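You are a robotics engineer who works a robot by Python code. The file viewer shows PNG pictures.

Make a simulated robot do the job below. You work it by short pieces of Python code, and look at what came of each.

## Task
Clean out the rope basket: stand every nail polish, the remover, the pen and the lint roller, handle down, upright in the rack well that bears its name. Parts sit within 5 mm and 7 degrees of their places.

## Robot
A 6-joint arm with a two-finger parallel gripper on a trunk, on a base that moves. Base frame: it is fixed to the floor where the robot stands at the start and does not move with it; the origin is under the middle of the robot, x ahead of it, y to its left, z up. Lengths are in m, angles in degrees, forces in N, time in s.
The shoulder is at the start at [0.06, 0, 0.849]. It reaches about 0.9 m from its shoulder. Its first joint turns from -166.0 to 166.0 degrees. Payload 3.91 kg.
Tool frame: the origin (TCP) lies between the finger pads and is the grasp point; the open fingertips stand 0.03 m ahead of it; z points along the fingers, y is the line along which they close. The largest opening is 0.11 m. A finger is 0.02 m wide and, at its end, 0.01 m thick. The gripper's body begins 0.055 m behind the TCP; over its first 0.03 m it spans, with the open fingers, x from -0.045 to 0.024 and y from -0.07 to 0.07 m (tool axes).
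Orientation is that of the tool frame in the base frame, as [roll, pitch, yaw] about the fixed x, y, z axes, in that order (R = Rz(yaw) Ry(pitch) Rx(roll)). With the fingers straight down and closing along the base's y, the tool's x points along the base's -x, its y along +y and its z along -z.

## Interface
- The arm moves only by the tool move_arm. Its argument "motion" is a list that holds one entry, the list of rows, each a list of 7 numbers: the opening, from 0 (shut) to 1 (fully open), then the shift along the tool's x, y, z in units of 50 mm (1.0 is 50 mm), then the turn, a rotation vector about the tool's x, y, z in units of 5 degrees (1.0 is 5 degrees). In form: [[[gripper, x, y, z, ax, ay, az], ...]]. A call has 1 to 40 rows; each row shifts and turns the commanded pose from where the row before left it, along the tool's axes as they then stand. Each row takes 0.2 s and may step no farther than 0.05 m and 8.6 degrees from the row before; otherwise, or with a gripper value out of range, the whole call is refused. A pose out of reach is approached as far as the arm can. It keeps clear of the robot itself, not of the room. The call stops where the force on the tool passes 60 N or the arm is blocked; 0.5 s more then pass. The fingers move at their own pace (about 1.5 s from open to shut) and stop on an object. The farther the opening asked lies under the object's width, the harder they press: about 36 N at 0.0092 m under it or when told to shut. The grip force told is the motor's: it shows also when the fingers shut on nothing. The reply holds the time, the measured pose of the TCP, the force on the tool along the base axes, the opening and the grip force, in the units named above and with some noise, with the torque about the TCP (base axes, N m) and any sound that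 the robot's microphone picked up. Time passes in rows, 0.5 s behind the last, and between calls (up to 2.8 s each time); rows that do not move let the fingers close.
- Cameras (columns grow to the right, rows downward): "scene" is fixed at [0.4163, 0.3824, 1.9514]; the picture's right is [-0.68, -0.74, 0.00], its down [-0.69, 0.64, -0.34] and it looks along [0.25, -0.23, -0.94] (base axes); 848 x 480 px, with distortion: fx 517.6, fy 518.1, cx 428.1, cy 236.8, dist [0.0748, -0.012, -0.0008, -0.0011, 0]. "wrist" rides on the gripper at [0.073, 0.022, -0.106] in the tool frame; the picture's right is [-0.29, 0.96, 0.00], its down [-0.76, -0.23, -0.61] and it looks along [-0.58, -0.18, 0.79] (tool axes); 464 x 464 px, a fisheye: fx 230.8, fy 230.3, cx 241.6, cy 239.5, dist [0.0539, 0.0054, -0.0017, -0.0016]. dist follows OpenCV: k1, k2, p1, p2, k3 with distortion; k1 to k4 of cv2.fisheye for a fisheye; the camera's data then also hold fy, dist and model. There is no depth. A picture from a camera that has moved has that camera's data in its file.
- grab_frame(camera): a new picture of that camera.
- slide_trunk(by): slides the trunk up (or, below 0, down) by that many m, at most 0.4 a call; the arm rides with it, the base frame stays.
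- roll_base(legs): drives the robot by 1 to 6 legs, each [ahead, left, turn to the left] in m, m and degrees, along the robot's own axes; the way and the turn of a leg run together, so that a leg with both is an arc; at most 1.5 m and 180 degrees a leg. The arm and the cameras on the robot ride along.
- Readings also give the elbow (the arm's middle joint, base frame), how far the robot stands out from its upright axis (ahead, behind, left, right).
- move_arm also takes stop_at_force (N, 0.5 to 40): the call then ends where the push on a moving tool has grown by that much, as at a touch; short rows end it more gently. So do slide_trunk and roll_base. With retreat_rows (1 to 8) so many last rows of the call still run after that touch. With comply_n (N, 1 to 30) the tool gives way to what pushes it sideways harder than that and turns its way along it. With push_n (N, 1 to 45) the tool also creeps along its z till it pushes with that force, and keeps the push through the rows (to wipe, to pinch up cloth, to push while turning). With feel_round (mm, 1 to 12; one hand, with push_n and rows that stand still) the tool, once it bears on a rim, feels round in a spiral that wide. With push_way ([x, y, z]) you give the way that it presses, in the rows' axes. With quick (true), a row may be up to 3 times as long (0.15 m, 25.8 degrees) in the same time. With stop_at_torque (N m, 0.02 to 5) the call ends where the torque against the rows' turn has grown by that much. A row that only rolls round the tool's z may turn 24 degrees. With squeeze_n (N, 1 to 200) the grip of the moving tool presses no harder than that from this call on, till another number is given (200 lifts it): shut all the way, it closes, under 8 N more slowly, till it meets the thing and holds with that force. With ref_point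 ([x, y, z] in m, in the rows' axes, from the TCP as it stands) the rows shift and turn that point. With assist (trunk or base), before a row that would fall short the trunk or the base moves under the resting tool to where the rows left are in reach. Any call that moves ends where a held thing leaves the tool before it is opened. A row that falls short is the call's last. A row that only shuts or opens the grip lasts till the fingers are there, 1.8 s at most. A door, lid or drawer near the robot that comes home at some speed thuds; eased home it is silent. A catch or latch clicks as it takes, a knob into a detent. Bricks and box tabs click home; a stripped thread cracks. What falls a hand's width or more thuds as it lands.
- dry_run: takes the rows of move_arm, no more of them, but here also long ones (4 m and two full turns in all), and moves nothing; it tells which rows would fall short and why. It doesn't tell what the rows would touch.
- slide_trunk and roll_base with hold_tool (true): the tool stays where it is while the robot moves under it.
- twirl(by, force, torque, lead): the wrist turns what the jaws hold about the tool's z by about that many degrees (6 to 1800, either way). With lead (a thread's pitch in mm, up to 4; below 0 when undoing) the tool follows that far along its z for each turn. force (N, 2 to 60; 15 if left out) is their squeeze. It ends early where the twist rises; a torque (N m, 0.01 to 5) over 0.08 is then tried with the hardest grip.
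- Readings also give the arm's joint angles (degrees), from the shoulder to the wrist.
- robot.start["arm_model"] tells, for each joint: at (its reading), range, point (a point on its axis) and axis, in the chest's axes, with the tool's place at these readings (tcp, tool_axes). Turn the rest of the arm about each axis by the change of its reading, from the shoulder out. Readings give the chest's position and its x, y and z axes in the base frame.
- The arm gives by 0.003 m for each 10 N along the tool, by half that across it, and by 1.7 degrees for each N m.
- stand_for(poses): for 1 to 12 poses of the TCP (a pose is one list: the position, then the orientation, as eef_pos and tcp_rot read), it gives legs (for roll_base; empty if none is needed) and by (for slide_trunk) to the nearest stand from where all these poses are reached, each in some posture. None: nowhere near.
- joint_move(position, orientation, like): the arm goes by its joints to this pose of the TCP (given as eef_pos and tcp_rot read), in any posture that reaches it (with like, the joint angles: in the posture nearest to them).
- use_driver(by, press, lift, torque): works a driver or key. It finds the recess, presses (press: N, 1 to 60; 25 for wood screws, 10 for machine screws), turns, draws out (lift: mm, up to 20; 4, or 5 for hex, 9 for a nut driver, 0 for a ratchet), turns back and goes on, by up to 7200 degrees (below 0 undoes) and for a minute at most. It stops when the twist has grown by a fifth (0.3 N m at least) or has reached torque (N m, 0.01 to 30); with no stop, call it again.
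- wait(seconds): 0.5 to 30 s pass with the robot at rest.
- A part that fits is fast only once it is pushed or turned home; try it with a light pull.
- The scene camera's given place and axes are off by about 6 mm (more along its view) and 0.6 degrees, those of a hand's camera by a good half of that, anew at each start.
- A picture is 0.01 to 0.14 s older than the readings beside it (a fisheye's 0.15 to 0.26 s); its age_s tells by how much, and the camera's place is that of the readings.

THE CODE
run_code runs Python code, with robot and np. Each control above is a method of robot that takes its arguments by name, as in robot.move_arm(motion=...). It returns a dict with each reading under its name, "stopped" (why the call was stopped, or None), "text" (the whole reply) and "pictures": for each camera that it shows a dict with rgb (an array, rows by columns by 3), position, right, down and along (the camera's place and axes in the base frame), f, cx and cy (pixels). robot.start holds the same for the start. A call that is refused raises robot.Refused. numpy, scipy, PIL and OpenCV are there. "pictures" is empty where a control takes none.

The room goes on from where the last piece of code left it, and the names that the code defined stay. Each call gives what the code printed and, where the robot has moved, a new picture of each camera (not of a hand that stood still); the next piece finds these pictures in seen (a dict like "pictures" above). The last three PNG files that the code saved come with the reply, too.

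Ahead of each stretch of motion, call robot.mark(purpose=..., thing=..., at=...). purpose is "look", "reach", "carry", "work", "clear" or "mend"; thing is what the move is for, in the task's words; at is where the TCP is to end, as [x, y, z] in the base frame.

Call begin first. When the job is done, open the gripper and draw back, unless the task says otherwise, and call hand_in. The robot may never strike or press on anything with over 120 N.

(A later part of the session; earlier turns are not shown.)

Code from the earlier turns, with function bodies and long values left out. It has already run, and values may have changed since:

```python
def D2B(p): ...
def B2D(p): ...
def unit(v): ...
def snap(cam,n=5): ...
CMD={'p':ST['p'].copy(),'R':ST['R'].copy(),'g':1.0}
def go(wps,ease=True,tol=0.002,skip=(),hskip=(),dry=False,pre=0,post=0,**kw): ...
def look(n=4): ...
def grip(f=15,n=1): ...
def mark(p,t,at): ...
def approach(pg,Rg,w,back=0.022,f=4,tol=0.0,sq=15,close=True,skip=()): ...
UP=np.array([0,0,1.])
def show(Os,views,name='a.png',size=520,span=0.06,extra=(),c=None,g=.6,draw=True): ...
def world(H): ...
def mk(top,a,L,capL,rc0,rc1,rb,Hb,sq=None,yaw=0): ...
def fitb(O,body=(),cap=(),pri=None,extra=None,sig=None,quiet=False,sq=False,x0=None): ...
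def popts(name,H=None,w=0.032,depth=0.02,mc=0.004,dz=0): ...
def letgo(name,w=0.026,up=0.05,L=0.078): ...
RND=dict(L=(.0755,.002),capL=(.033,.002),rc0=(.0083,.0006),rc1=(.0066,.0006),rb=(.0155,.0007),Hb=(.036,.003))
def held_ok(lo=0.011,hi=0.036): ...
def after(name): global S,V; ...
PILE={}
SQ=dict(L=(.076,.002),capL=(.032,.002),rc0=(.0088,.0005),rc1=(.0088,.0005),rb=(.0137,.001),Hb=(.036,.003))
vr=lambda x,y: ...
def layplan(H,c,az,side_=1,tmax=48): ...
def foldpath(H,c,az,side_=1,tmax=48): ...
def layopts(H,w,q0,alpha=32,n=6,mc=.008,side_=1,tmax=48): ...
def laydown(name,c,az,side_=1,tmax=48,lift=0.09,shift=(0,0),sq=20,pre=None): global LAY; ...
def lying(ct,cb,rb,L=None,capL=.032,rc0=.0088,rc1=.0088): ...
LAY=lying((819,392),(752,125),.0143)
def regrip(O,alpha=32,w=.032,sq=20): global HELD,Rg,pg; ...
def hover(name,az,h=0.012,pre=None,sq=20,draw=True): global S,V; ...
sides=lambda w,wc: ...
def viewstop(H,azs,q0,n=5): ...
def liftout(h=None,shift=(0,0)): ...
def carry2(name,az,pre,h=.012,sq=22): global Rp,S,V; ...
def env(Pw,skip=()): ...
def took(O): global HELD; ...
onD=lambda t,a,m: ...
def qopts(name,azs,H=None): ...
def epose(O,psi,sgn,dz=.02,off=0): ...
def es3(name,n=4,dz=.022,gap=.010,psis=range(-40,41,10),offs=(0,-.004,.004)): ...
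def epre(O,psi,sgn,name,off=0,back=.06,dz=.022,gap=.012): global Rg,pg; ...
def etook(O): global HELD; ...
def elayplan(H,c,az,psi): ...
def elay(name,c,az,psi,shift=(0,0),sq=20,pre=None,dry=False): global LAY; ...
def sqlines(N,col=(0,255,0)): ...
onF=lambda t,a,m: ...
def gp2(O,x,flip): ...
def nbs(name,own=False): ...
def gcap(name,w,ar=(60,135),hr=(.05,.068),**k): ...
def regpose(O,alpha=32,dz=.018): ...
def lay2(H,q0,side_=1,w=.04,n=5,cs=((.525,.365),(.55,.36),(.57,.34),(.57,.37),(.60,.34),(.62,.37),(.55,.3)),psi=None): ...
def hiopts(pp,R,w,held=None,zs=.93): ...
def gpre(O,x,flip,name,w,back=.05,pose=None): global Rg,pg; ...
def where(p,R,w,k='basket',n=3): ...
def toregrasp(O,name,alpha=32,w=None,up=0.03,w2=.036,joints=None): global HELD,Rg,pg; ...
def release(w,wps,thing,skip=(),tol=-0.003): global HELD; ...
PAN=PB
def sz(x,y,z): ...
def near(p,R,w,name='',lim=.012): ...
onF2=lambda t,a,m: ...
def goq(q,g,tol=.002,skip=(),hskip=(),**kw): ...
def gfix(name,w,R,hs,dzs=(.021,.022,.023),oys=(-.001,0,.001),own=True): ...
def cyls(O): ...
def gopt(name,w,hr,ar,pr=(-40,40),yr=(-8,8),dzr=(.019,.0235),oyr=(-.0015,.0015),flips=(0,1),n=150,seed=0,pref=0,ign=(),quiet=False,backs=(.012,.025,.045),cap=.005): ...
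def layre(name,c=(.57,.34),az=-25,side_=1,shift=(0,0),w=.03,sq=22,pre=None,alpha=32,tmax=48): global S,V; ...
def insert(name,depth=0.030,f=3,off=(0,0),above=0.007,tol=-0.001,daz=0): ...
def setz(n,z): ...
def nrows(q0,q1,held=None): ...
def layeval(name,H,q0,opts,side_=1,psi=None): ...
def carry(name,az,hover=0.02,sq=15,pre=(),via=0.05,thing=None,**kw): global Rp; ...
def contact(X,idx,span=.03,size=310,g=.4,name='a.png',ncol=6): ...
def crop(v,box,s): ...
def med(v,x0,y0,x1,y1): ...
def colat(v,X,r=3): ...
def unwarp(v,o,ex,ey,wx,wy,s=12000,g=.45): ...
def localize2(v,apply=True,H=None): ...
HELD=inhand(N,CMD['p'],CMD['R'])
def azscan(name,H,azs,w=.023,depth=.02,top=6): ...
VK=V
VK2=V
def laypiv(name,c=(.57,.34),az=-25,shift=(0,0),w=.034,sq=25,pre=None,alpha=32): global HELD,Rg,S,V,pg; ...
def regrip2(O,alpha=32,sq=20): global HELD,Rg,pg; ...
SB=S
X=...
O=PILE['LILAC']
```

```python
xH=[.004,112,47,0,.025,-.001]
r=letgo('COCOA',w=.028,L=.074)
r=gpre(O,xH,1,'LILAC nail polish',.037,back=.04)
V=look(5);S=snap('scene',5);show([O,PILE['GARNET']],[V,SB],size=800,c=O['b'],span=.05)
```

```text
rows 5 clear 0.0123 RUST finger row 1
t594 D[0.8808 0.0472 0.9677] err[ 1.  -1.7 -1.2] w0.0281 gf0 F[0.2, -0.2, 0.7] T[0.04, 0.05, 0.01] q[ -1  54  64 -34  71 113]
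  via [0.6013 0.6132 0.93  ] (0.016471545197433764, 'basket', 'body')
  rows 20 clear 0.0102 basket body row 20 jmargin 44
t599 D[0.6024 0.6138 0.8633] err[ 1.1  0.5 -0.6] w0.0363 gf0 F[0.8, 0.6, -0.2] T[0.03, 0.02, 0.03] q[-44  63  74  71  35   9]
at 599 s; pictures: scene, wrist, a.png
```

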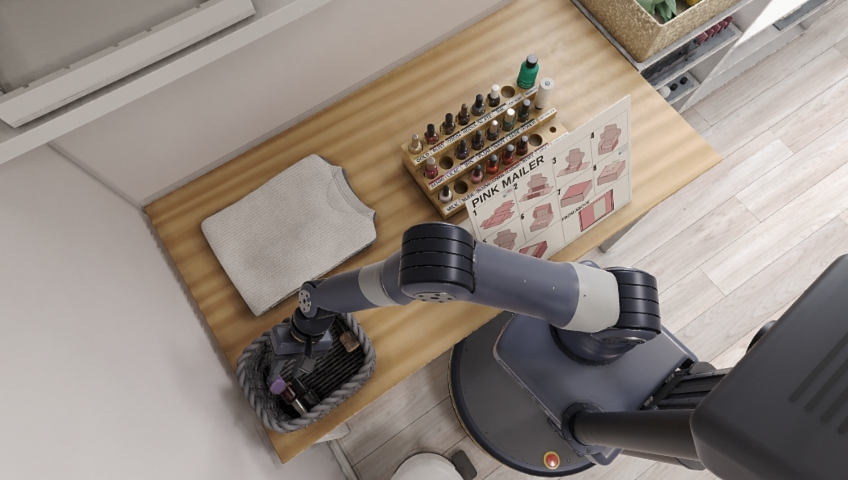

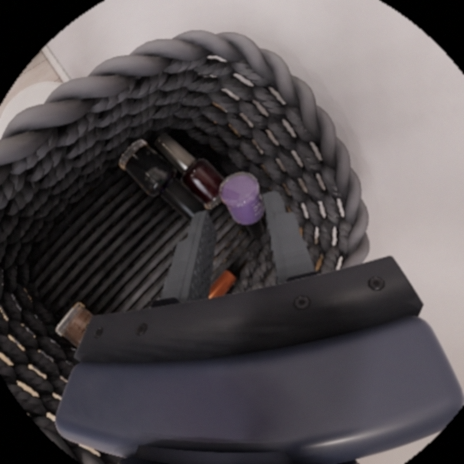

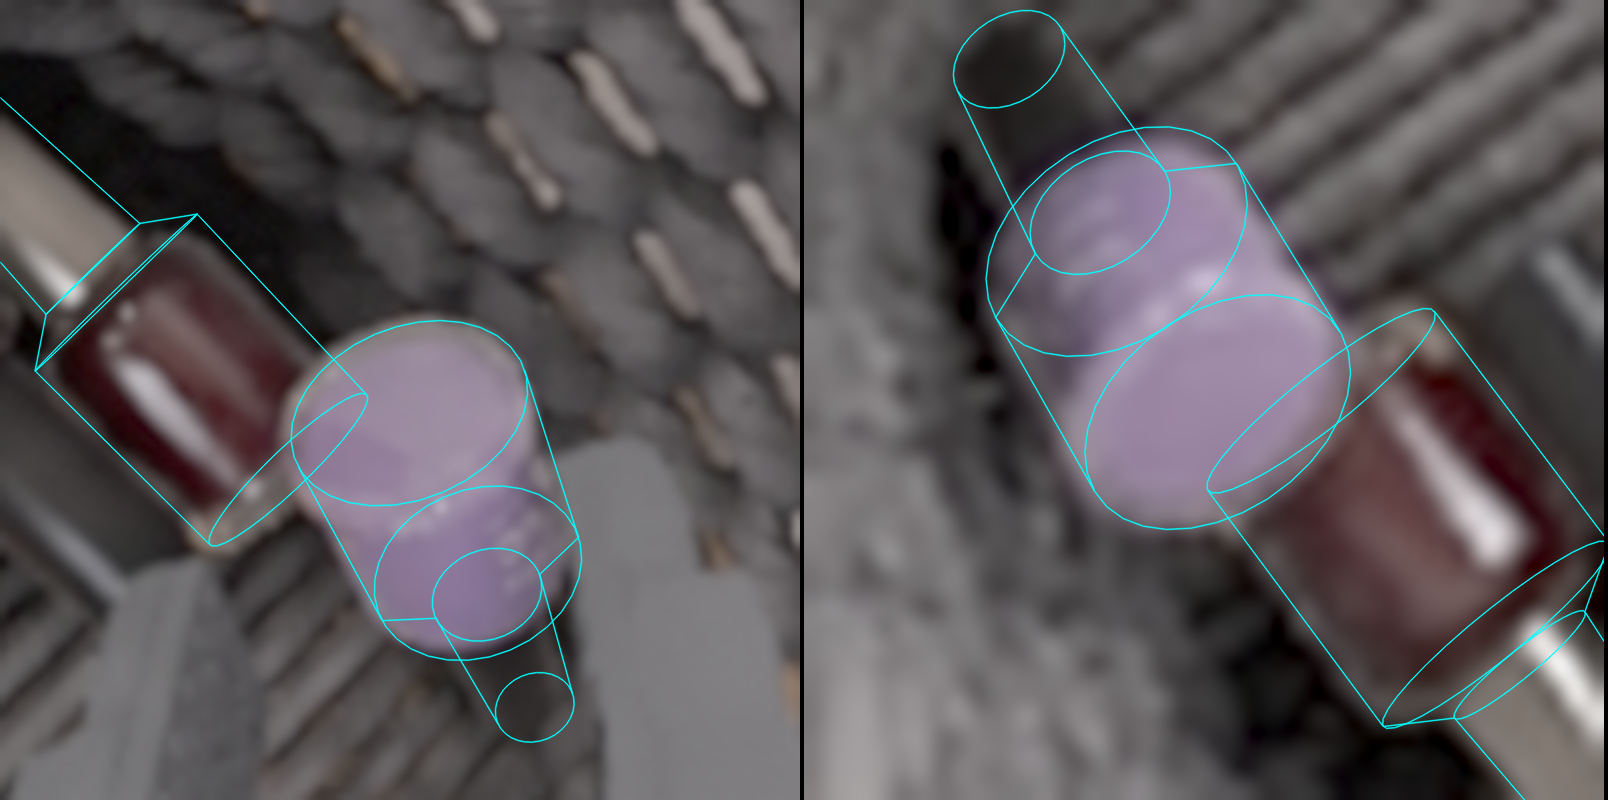

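```python
pg,Rg=gp2(O,[.004,112,47,0,.024,-.0015],1);mark('reach','LILAC nail polish',pg)
r=approach(pg,Rg,.0368,tol=-.003,f=3,close=False)
V=look(4);show([O],[V],size=800,c=O['b'],span=.05)
```

```text
rows 8 clear -0.0005 basket finger row 8 jmargin 50
t601 D[0.5933 0.6394 0.8323] err[-0.6 -0.3 -1.3] w0.0363 gf0 F[-0.5, -0.2, 0.9] T[-0.01, 0.02, 0.0] q[-47  68  69  72  34  10]
  left to go -0.0003
at 601 s; pictures: scene, wrist, a.png
```

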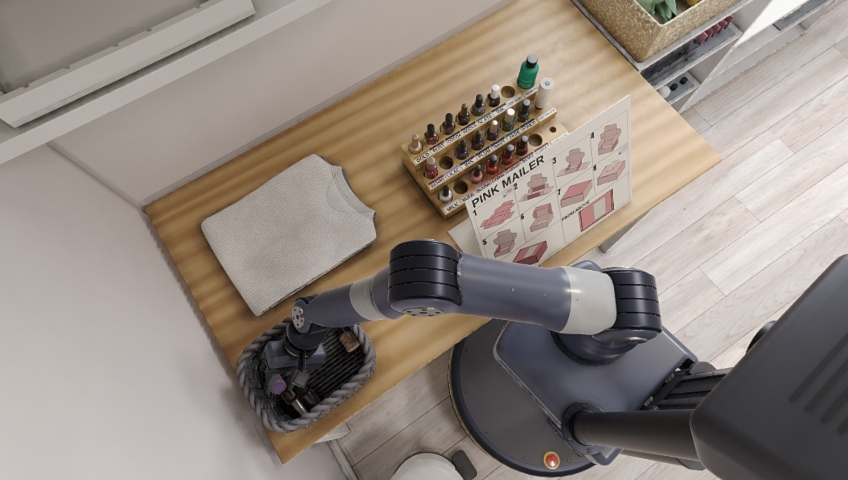

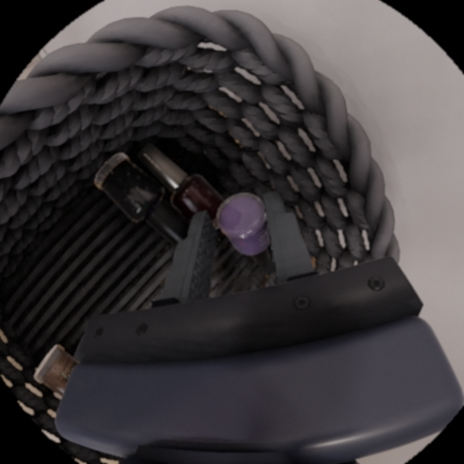

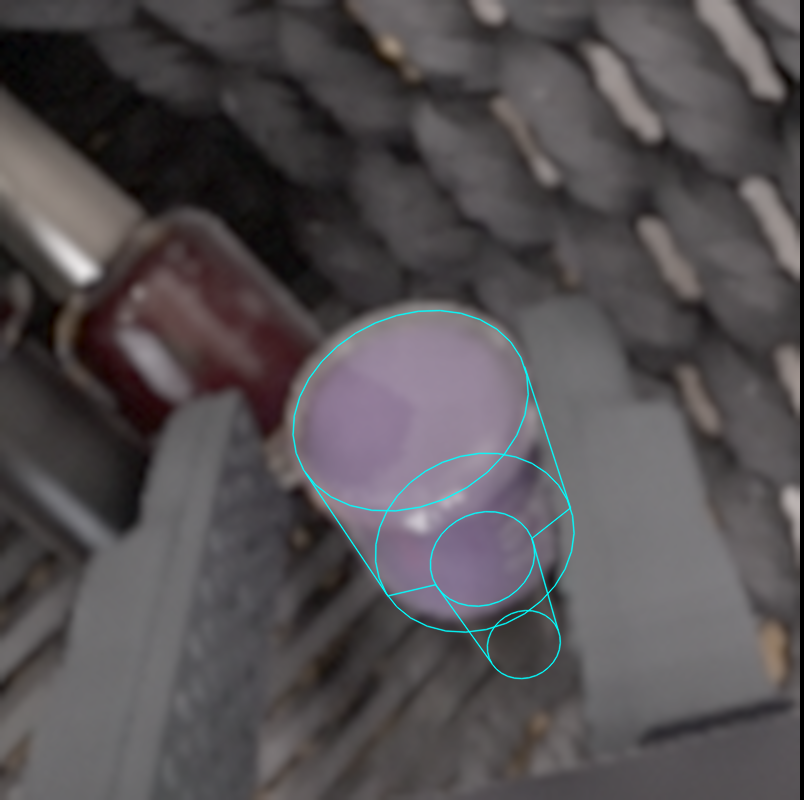

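```python
pg,Rg=gp2(O,[.0055,112,47,0,.0215,-.001],1)
r=go([dict(p=pg,v=.004)],tol=-.005,stop_at_force=2.5);r=grip(22);print(took(O));V=look(4);show([world(HELD)],[V],size=700,c=O['b'],span=.05)
```

```text
rows 2 clear -0.0027 basket finger row 2 jmargin 49
t602 D[0.5954 0.6407 0.8331] err[ 1.9  0.8 -0. ] w0.0363 gf0 F[0.6, 0.5, 0.3] T[-0.06, -0.01, -0.01] q[-47  69  68  71  34  11] STOP: stopped in row 2: the force on the tool changed by as much as was asked; the commanded pose now lies on the row's line, as far along as the tool got
t603 D[0.5949 0.6398 0.8326] err[-0.7 -0.8 -0.5] w0.0303 gf20 F[2.0, 0.9, 2.8] T[0.09, -0.01, -0.04] q[-47  68  69  71  34  11] mean force: [0.56, 0.11, 1.16]
True
at 603 s; pictures: scene, wrist, a.png
```

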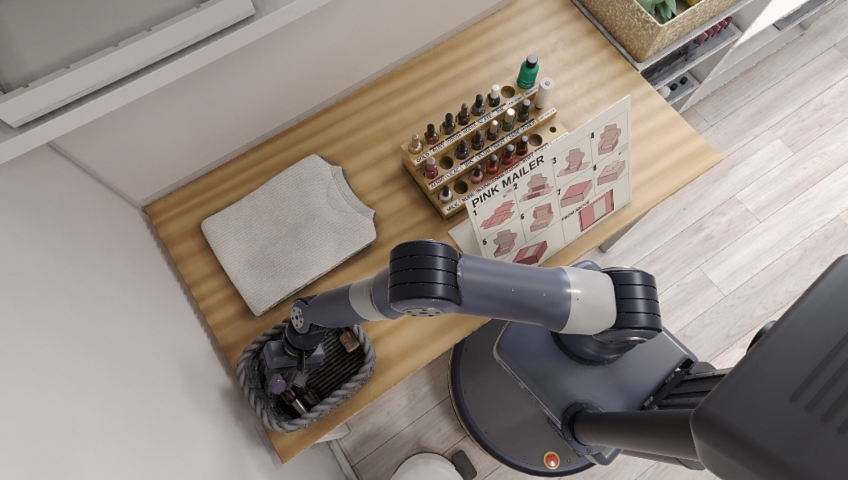

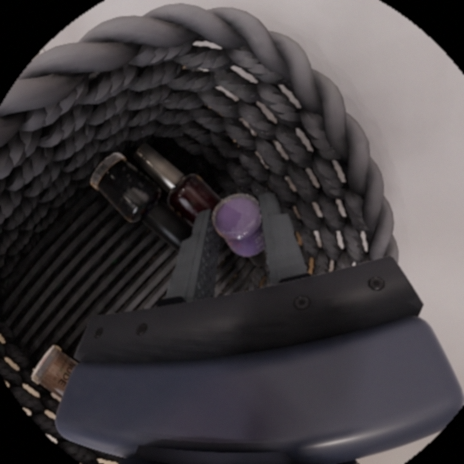

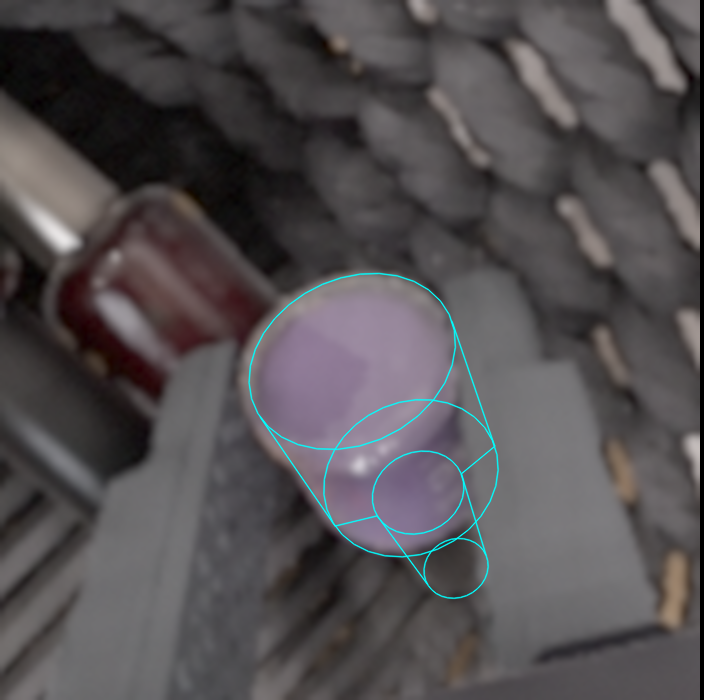

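```python
PILE.pop('LILAC');p0=CMD['p'].copy()
pre=[dict(p=p0+D2B([-.003,-.007,.012]),v=.008),dict(p=p0+D2B([-.008,-.022,.04]),v=.018),dict(p=p0+D2B([-.012,-.045,.14]),v=.035,b=.8)]
r=layre('LILAC nail polish',pre=pre,w=.042)
```

```text
rows 22 clear 0.0184 desk held row 22 jmargin 33
t608 D[0.5156 0.3647 0.8165] err[-1.6  0.3 -0.5] w0.0302 gf20 F[-1.1, 0.9, 0.0] T[-0.02, 0.01, -0.01] q[-62  53 109 -49  30 140]
  rows 7 clear 0.0034 desk finger row 7 jmargin 28
t609 D[0.5162 0.3641 0.7972] err[ -0.6  -0.4 -19.6] w0.0302 gf20 F[0.1, 0.6, -1.5] T[0.02, 0.01, 0.0] q[-61  56 108 -52  28 144] STOP: stopped in row 7: the force on the tool changed by as much as was asked; the commanded pose now lies on the row's line, as far along as the tool got
  above plan by -0.0018
  rows 19 clear 0.0211 lying finger row 14
t614 D[0.6063 0.3219 0.8229] err[-1.6 -0.2  1.2] w0.0360 gf0 F[0.4, 0.0, -0.4] T[0.02, 0.0, 0.0] q[-14  70  80  39  80  22]
at 614 s; pictures: scene, wrist, a.png
```

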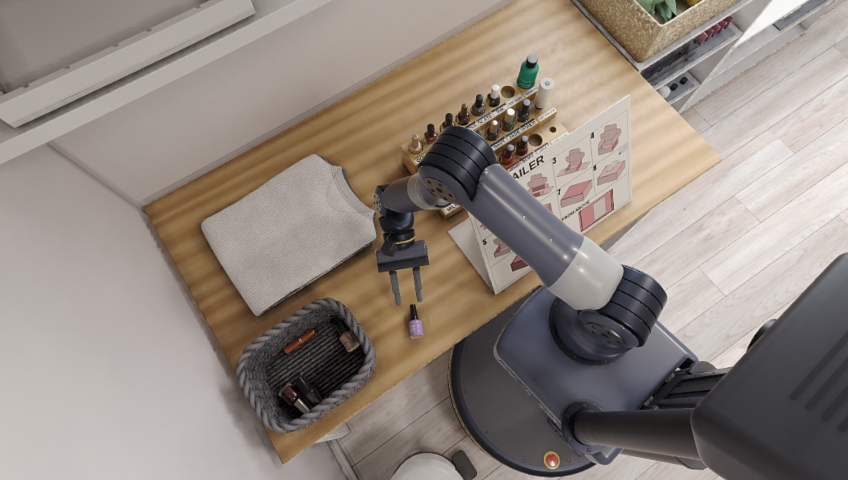

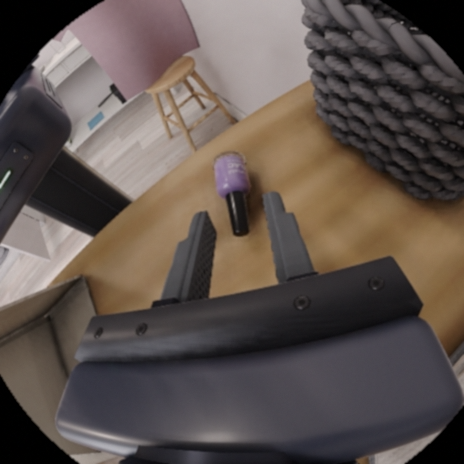

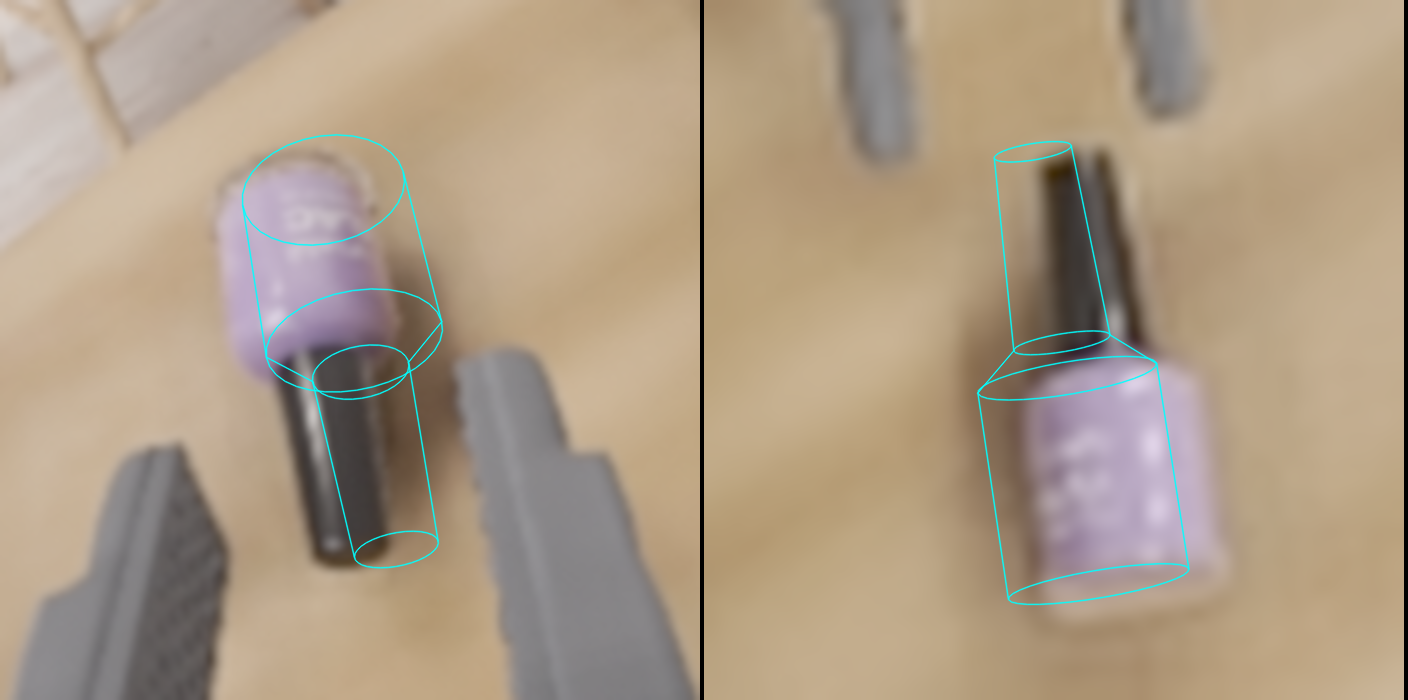

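```python
O=fitb(LAY,body=[(213,215),(222,300),(236,360),(372,200),(392,290),(295,150),(250,162),(345,165),(1020,420),(1035,560),(1205,385),(1230,560),(1130,618)],cap=[(282,400),(308,530),(380,390),(390,520),(350,568),(320,560),(382,555),(1040,180),(1053,320),(1108,160),(1140,320),(1075,152)],pri=RND,extra=onD)
V=look(4);S=snap('scene',4);show([O],[V,S],size=700,span=.06)
```

```text
top [0.5826 0.3268 0.7749] base [0.5152 0.3581 0.7747] +- [0.9 0.4 1.1] az/el [-25.   0.] {'L': np.float64(74.3), 'capL': np.float64(33.1), 'rc0': np.float64(8.1), 'rc1': np.float64(6.3), 'rb': np.float64(15.0), 'Hb': np.float64(33.9)} res [-0.2  0.5 -0.4 -0.  -0.4 -0.6 -0.5 -1.7  0.7  2.   1.4  0.7  2.2 -0.6  0.7  1.9 -0.4  0.4 -0.1 -0.6 -0.4 -0.3 -0.5 -1.1  0. ]
at 614 s; pictures: a.png
```

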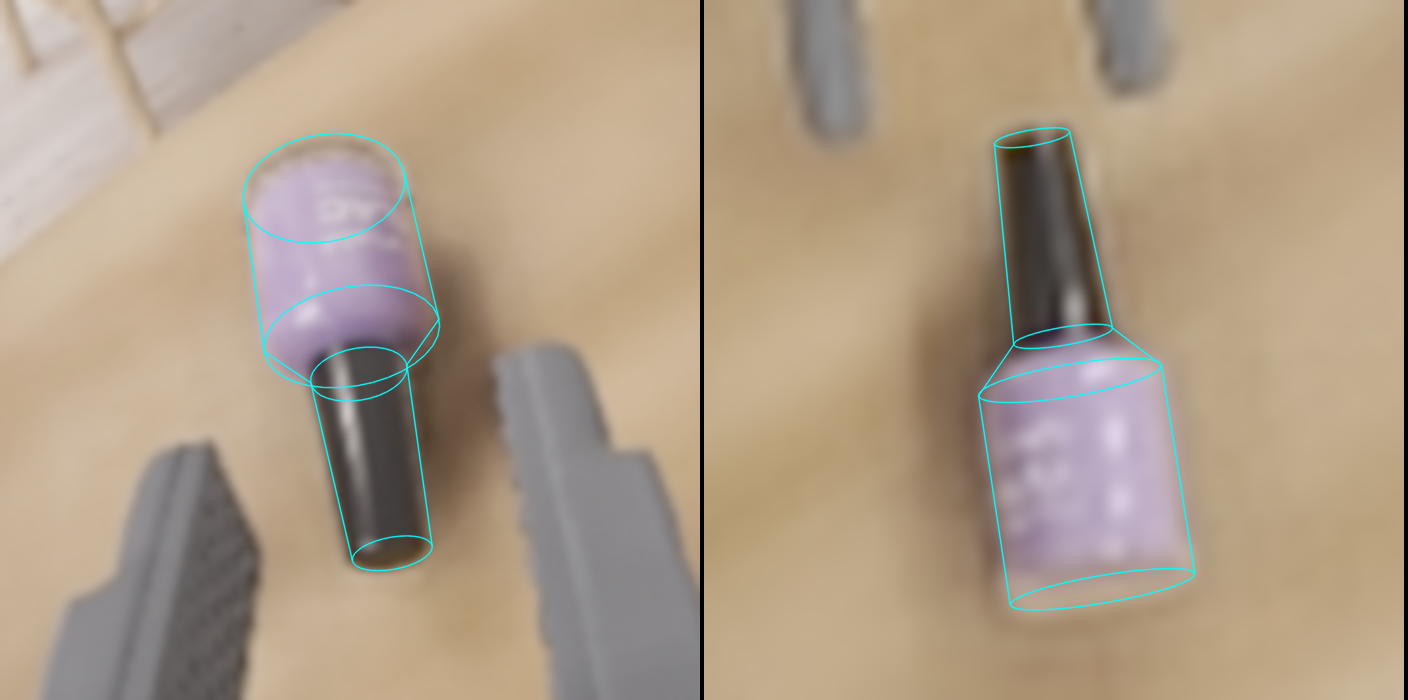

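```python
O=mk(O['b']+O['a']*O['L'],O['a'],.075,.033,.0082,.0064,.0152,.035)
r=regrip(O);print(held_ok());popts('LILAC',w=.023,mc=.003);print(azscan('LILAC',HELD,range(-180,180,5),w=.023,top=14))
```

```text
rows 7 clear 0.0038 desk finger row 7 jmargin 35
t617 D[0.5807 0.3277 0.7887] err[ 0.6 -0.4  0.8] w0.0321 gf0 F[0.4, -0.3, -0.1] T[0.02, 0.01, -0.02] q[-16  74  82  42  75  19]
t618 D[0.5808 0.3276 0.7889] err[ 0.5 -0.3  0.8] w0.0148 gf18 F[-0.7, 0.2, 0.3] T[-0.01, 0.02, 0.0] q[-16  74  82  42  75  18] mean force: [-0.01, 0.02, 0.06]
True
LILAC -160:5(RUST-finger)/v44 -150:4(BERRY-finger)/v36 -110:3(rack-finger)/v10 -100:3(rack-finger)/v3 -90:4(rack-finger)/v-2 -80:4(rack-finger)/v-9 -70:3(BERRY-finger)/v-16 -30:4(BERRY-finger)/v-36 80:4(rack-finger)/v42 90:4(rack-finger)/v50 100:3(rack-finger)/v57 150:4(IRIS-finger)/v70 160:5(RUST-finger)/v67
[(6.0, 165, 'IRIS', 'finger', 92, -169), (5.7, -165, 'GOLD', 'body', 92, 169), (4.8, 160, 'RUST', 'finger', 91, -166), (4.8, -75, 'BERRY', 'finger', 49, 121), (4.8, -160, 'RUST', 'finger', 91, 166), (4.5, 80, 'rack', 'finger', 52, -123), (4.5, -80, 'rack', 'finger', 52, 123), (4.4, 150, 'IRIS', 'finger', 88, -159), (4.4, -30, 'BERRY', 'finger', 19, 114), (4.3, 155, 'RUST', 'finger', 89, -162), (4.3, -25, 'card', 'wrist', 16, 115), (4.3, -150, 'BERRY', 'finger', 88, 159), (4.3, -155, 'RUST', 'finger', 90, 162), (3.9, 85, 'rack', 'finger', 55, -125)]
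at 618 s; pictures: scene, wrist
```

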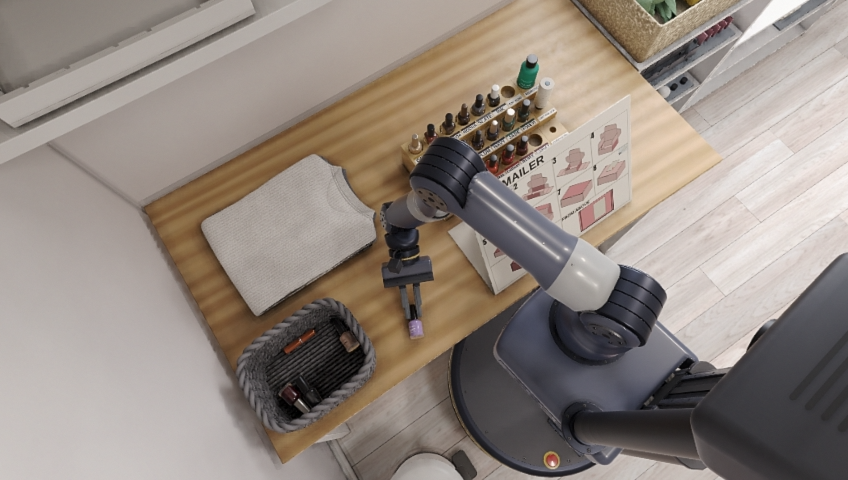

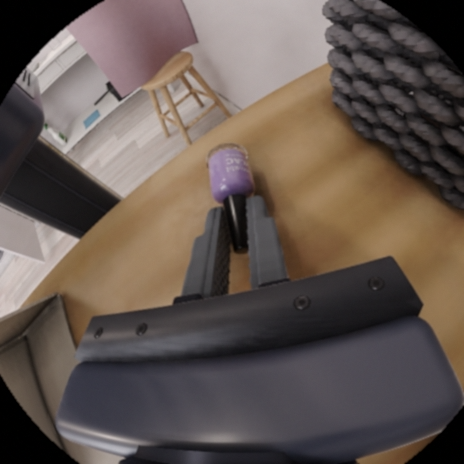

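```python
r=hover('LILAC',-82)
```

```text
transit short by -0.0023014782105677707
  rows 21 clear 0.0100 rack held row 20 jmargin 30
t623 D[0.8152 0.0828 0.9048] err[-0.6  0.4 -0.5] w0.0148 gf18 F[-0.9, 0.7, -0.6] T[0.02, 0.0, 0.0] q[ -6  52  82 -39  57 122]
  localize: only 0 wells
at 623 s; pictures: scene, wrist, a.png
```

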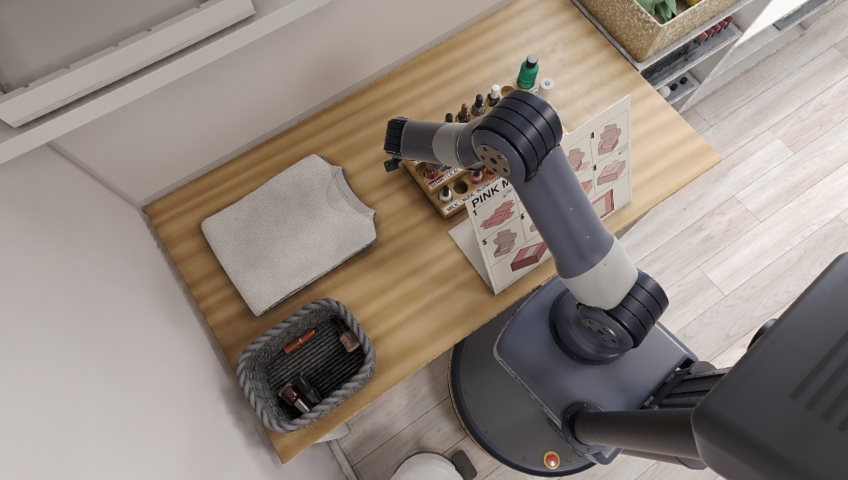

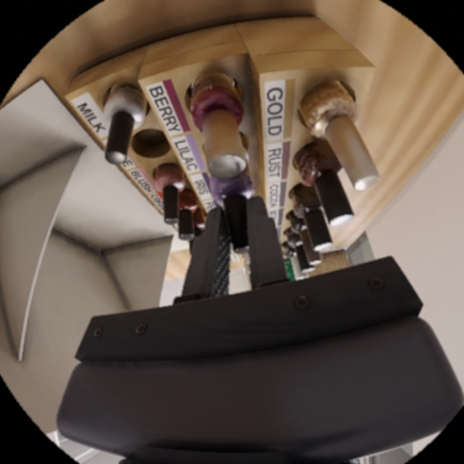

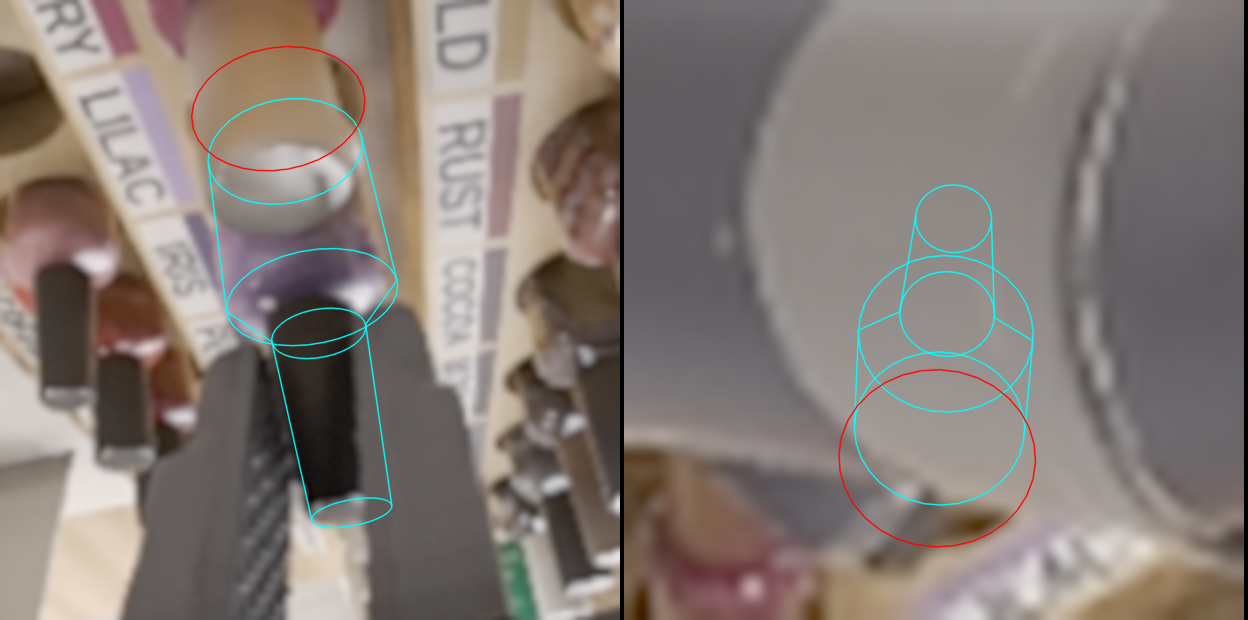

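```python
d=insert('LILAC',tol=-.004,depth=.027,off=(.0005,0));after('LILAC');SB=S;PB=[PAN[0]]
```

```text
rows 10 clear 0.0029 BERRY finger row 10 jmargin 47
t625 D[0.8174 0.0822 0.8734] err[  1.6  -0.7 -31.7] w0.0148 gf18 F[-1.1, -0.4, 0.2] T[0.02, 0.0, 0.03] q[ -6  56  81 -41  54 124] STOP: stopped in row 9: the force on the tool changed by as much as was asked; the commanded pose now lies on the row's line, as far along as the tool got
  base rel. well [ 0.0014 -0.0003 -0.0199]
at 625 s; pictures: scene, wrist, a.png
```

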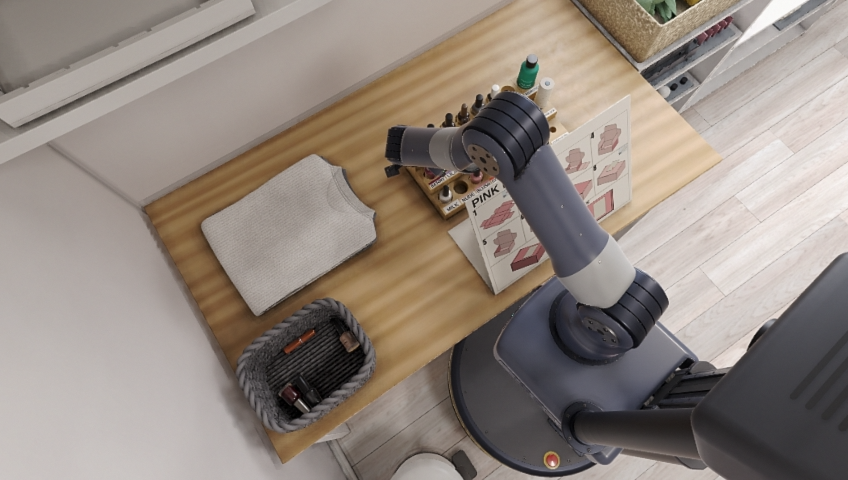

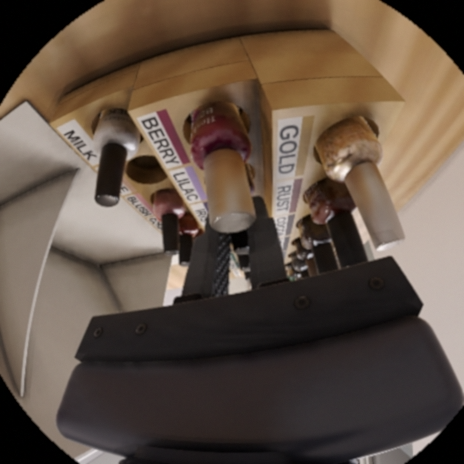

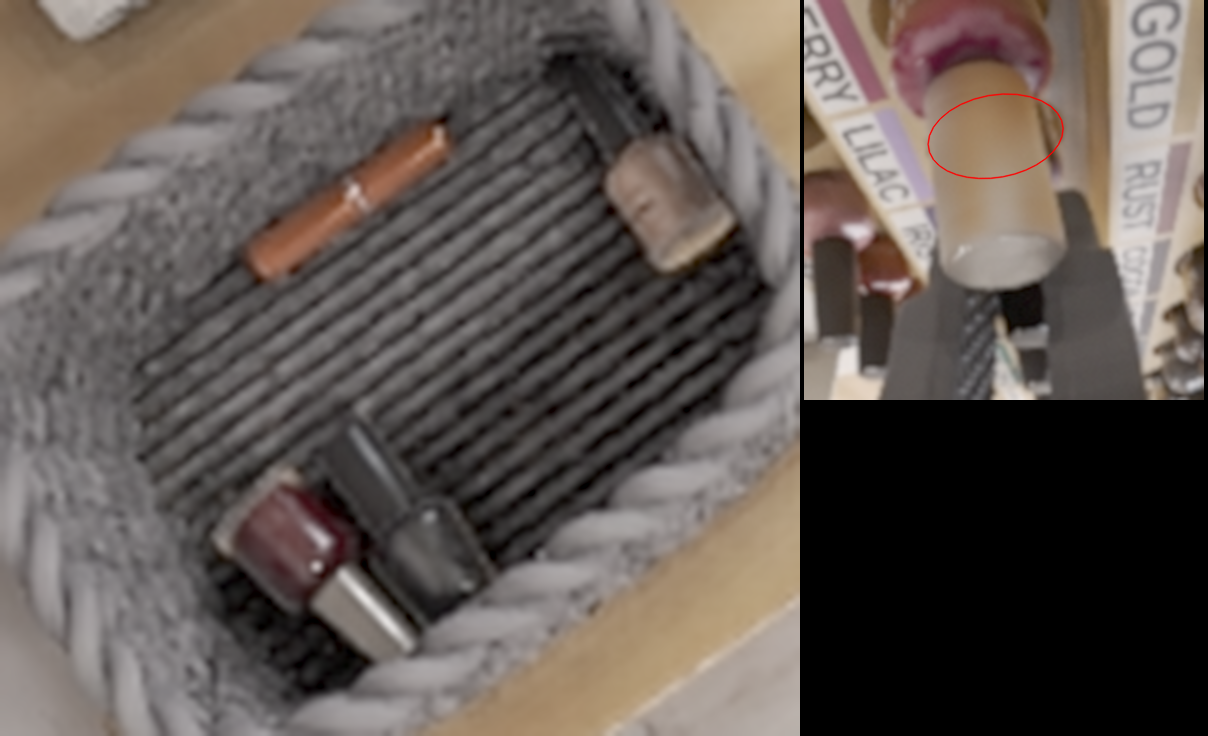

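```python
b=sz(250,503,.7865);t=sz(402,652,.7865);print(B2D(b),B2D(t),np.linalg.norm(t-b));PILE['GARNET']=mk(b+unit(t-b)*.0745,unit(t-b),.0745,.033,.0082,.0066,.0152,.035)
t=sz(340,420,.7855);b=sz(462,600,.7855);print(B2D(b),B2D(t),np.linalg.norm(t-b));X=mk(t,unit(t-b),.0745,.032,.0088,.0088,.0143,.037);X['sq']=UP.copy();PILE['TOP COAT']=X
SB=snap('scene',10);show([PILE['TOP COAT'],PILE['GARNET']],[SB],size=1000,span=.065)
```

```text
[0.5853 0.6544 0.7865] [0.5156 0.636  0.7865] 0.0720878342070763
[0.5185 0.612  0.7855] [0.5918 0.617  0.7855] 0.07347318536562276
at 625 s; pictures: a.png
```

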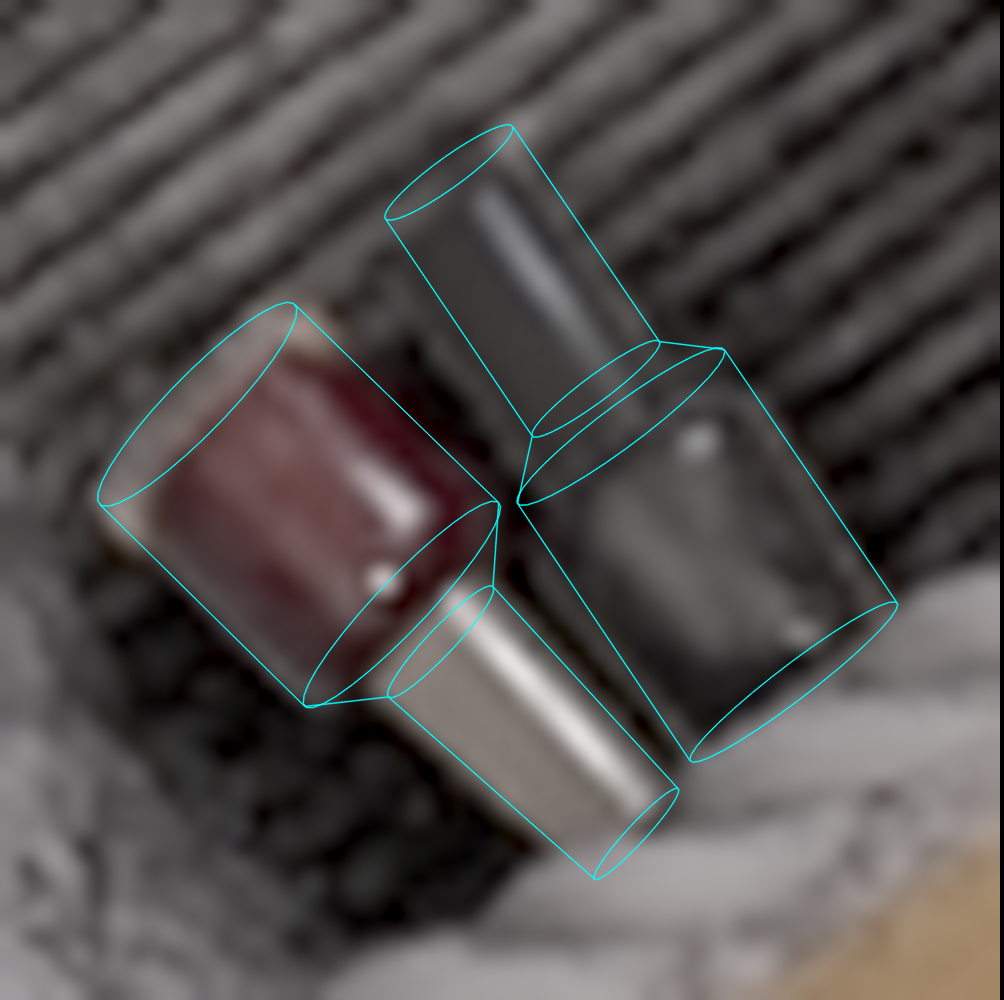

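```python
gcap('TOP COAT',.026,ar=(55,110),hr=(.055,.07),pr=(-35,35),dzr=(.019,.024),n=250,flips=(1,));
gopt('TOP COAT',.038,(.012,.032),(60,120),pr=(-45,45),dzr=(.018,.025),flips=(1,));
gopt('GARNET',.038,(.004,.028),(60,130),pr=(-55,55),dzr=(.018,.025),ign=('TOP COAT',));
gcap('GARNET',.024,ar=(70,135),pr=(-45,45),dzr=(.019,.024),ign=('TOP COAT',));
```

```text
TOP COAT f1 h0.070 a87 phi35 yaw0 dz0.0240 oy-0.0014 -> 3.3 n_GARNET finger [[-48, 67, 75, 68, 25, -8]] 0.003 n_GARNET
TOP COAT f1 h0.023 a84 phi35 yaw-7 dz0.0250 oy0.0001 -> 3.9 n_GARNET finger [[-51, 66, 80, 73, 26, -19]] 0.004 n_GARNET
GARNET f0 h0.028 a80 phi-25 yaw-4 dz0.0250 oy-0.0015 -> 5.0 basket finger [[-57, 66, 72, 26, 17, 26]] 0.005 basket
GARNET f1 h0.021 a84 phi-26 yaw0 dz0.0234 oy0.0003 -> 0.3 basket cam [[-55, 68, 68, 31, 24, -157]] 0.000 basket
GARNET f0 h0.052 a87 phi-41 yaw3 dz0.0199 oy0.0011 -> 3.6 basket body [[-53, 68, 78, 90, 25, -33]] 0.004 basket
GARNET f1 h0.052 a91 phi-45 yaw7 dz0.0212 oy0.0011 -> -5.1 basket body [[-50, 70, 77, 91, 32, 149]] -0.005 basket
at 625 s; pictures: none, as the robot has not moved
```

```python
O=PILE['TOP COAT'];res=gcap('TOP COAT',.027,ar=(70,100),hr=(.062,.068),pr=(10,42),dzr=(.021,.0235),yr=(-2,2),oyr=(-.001,.001),n=200,flips=(1,));xH=res[0][0]
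r=letgo('LILAC',w=.021,L=.075)
r=gpre(O,xH,1,'TOP COAT nail polish',.028,back=.04)
V=look(5);show([O,PILE['GARNET']],[V,SB],size=850,span=.06)
```

```text
TOP COAT f1 h0.066 a86 phi36 yaw-1 dz0.0235 oy-0.0010 -> 1.9 n_GARNET finger [[-48, 67, 76, 70, 26, -13]] 0.002 n_GARNET
  rows 5 clear 0.0053 rack finger row 1
t627 D[0.8142 0.0951 0.9456] err[-1.4 -0.1  1. ] w0.0209 gf0 F[-0.3, 0.1, 0.2] T[0.02, 0.04, 0.03] q[ -8  48  81 -37  61 119]
  via [0.5707 0.5789 0.93  ] (0.013852389968460142, 'basket', 'body')
  rows 20 clear 0.0021 basket body row 20 jmargin 54
t631 D[0.5901 0.5805 0.8366] err[-0.4  1.7  0.5] w0.0288 gf0 F[-0.1, 0.6, 0.3] T[0.0, 0.0, 0.0] q[-46  62  81  69  28 -13]
at 631 s; pictures: scene, wrist, a.png
```

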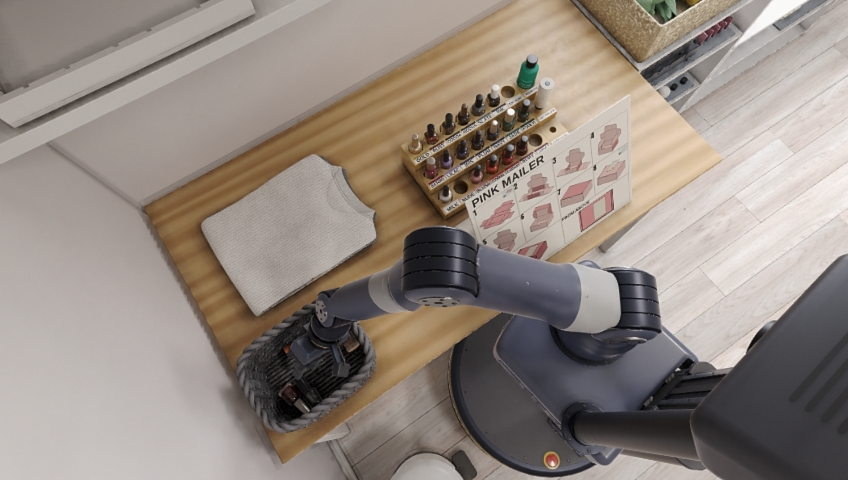

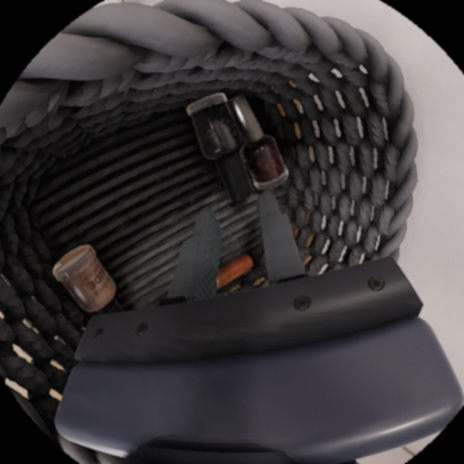

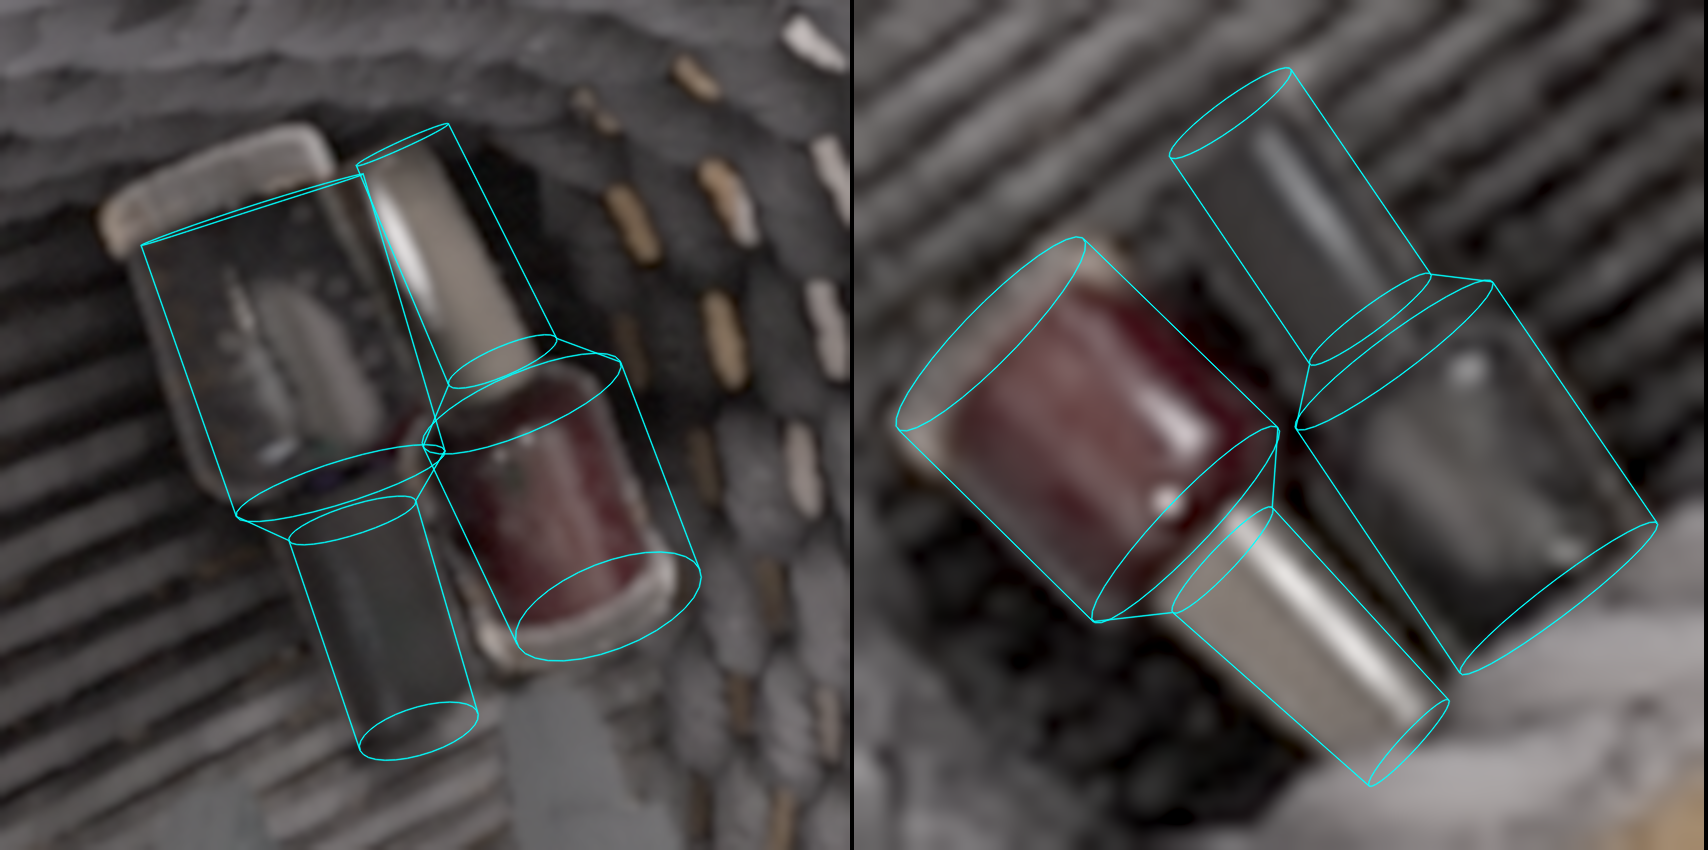

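```python
O=fitb(O,body=[(98,220),(140,340),(190,470),(330,150),(365,270),(200,152),(300,122),(1560,370),(1640,490),(1330,490),(1420,620)],cap=[(278,570),(330,700),(405,520),(455,660),(400,725),(360,735),(1185,185),(1270,310),(1310,100),(1400,230),(1240,120)],pri=SQ,sq=True,x0=UP,extra=onF,sig=(.008,.15))
X=fitb(PILE['GARNET'],body=[(482,655),(440,545),(675,570),(630,450),(600,655),(530,675),(900,440),(1000,540),(1100,240),(1200,345),(980,315)],cap=[(348,170),(400,310),(432,135),(500,265),(385,145),(1200,650),(1320,750),(1310,540),(1400,640)],pri=RND,extra=onF,sig=(.008,.15))
PILE['TOP COAT']=O;PILE['GARNET']=X;show([O,X],[V,SB],size=850,span=.06)
res=gcap('TOP COAT',.027,ar=(75,100),hr=(.060,.069),pr=(20,45),dzr=(.021,.024),yr=(-2,2),oyr=(-.0015,.0015),n=200,flips=(1,));xH=res[0][0];near(*gp2(O,xH,1),.027,'TOP COAT')
```

```text
top [0.5894 0.6181 0.7802] base [0.5096 0.6115 0.7773] +- [0.5 0.8 1.6] az/el [5. 2.] {'L': np.float64(80.2), 'capL': np.float64(32.0), 'rc0': np.float64(9.1), 'rc1': np.float64(9.2), 'rb': np.float64(12.4), 'Hb': np.float64(38.8)} res [-0.5  0.5  0.8  0.1 -1.2 -0.2  0.8 -0.3 -1.   0.4  0.6  0.8  0.   0.2  1.  -0.4  0.6 -0.4 -0.1 -0.1 -0.3  0.6]
  top [0.5134 0.6369 0.7808] base [0.5881 0.655  0.7795] +- [0.6 0.7 1.2] az/el [-166.    1.] {'L': np.float64(76.9), 'capL': np.float64(32.8), 'rc0': np.float64(8.6), 'rc1': np.float64(6.7), 'rb': np.float64(16.2), 'Hb': np.float64(36.0)} res [ 2.   0.1 -0.1 -0.7  0.1  1.7  0.9  0.6 -0.7 -1.  -2.6 -0.4 -0.8 -0.2  0.1  0.8  0.9 -0.   0.5  1. ]
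TOP COAT f1 h0.069 a80 phi34 yaw-0 dz0.0240 oy-0.0015 -> 0.1 n_GARNET finger [[-47, 69, 72, 60, 32, -4]] 0.000 n_GARNET
   desk 0.0005 finger [-0.005 -0.019  0.025  0.005] [0.5846 0.6016 0.767 ]
   basket 0.0079 body [-0.037 -0.047 -0.114  0.008] [0.6452 0.5107 0.8629]
   n_GARNET 0.0001 finger [0.005 0.019 0.025 0.005] [0.5712 0.6312 0.7892]
at 631 s; pictures: a.png
```

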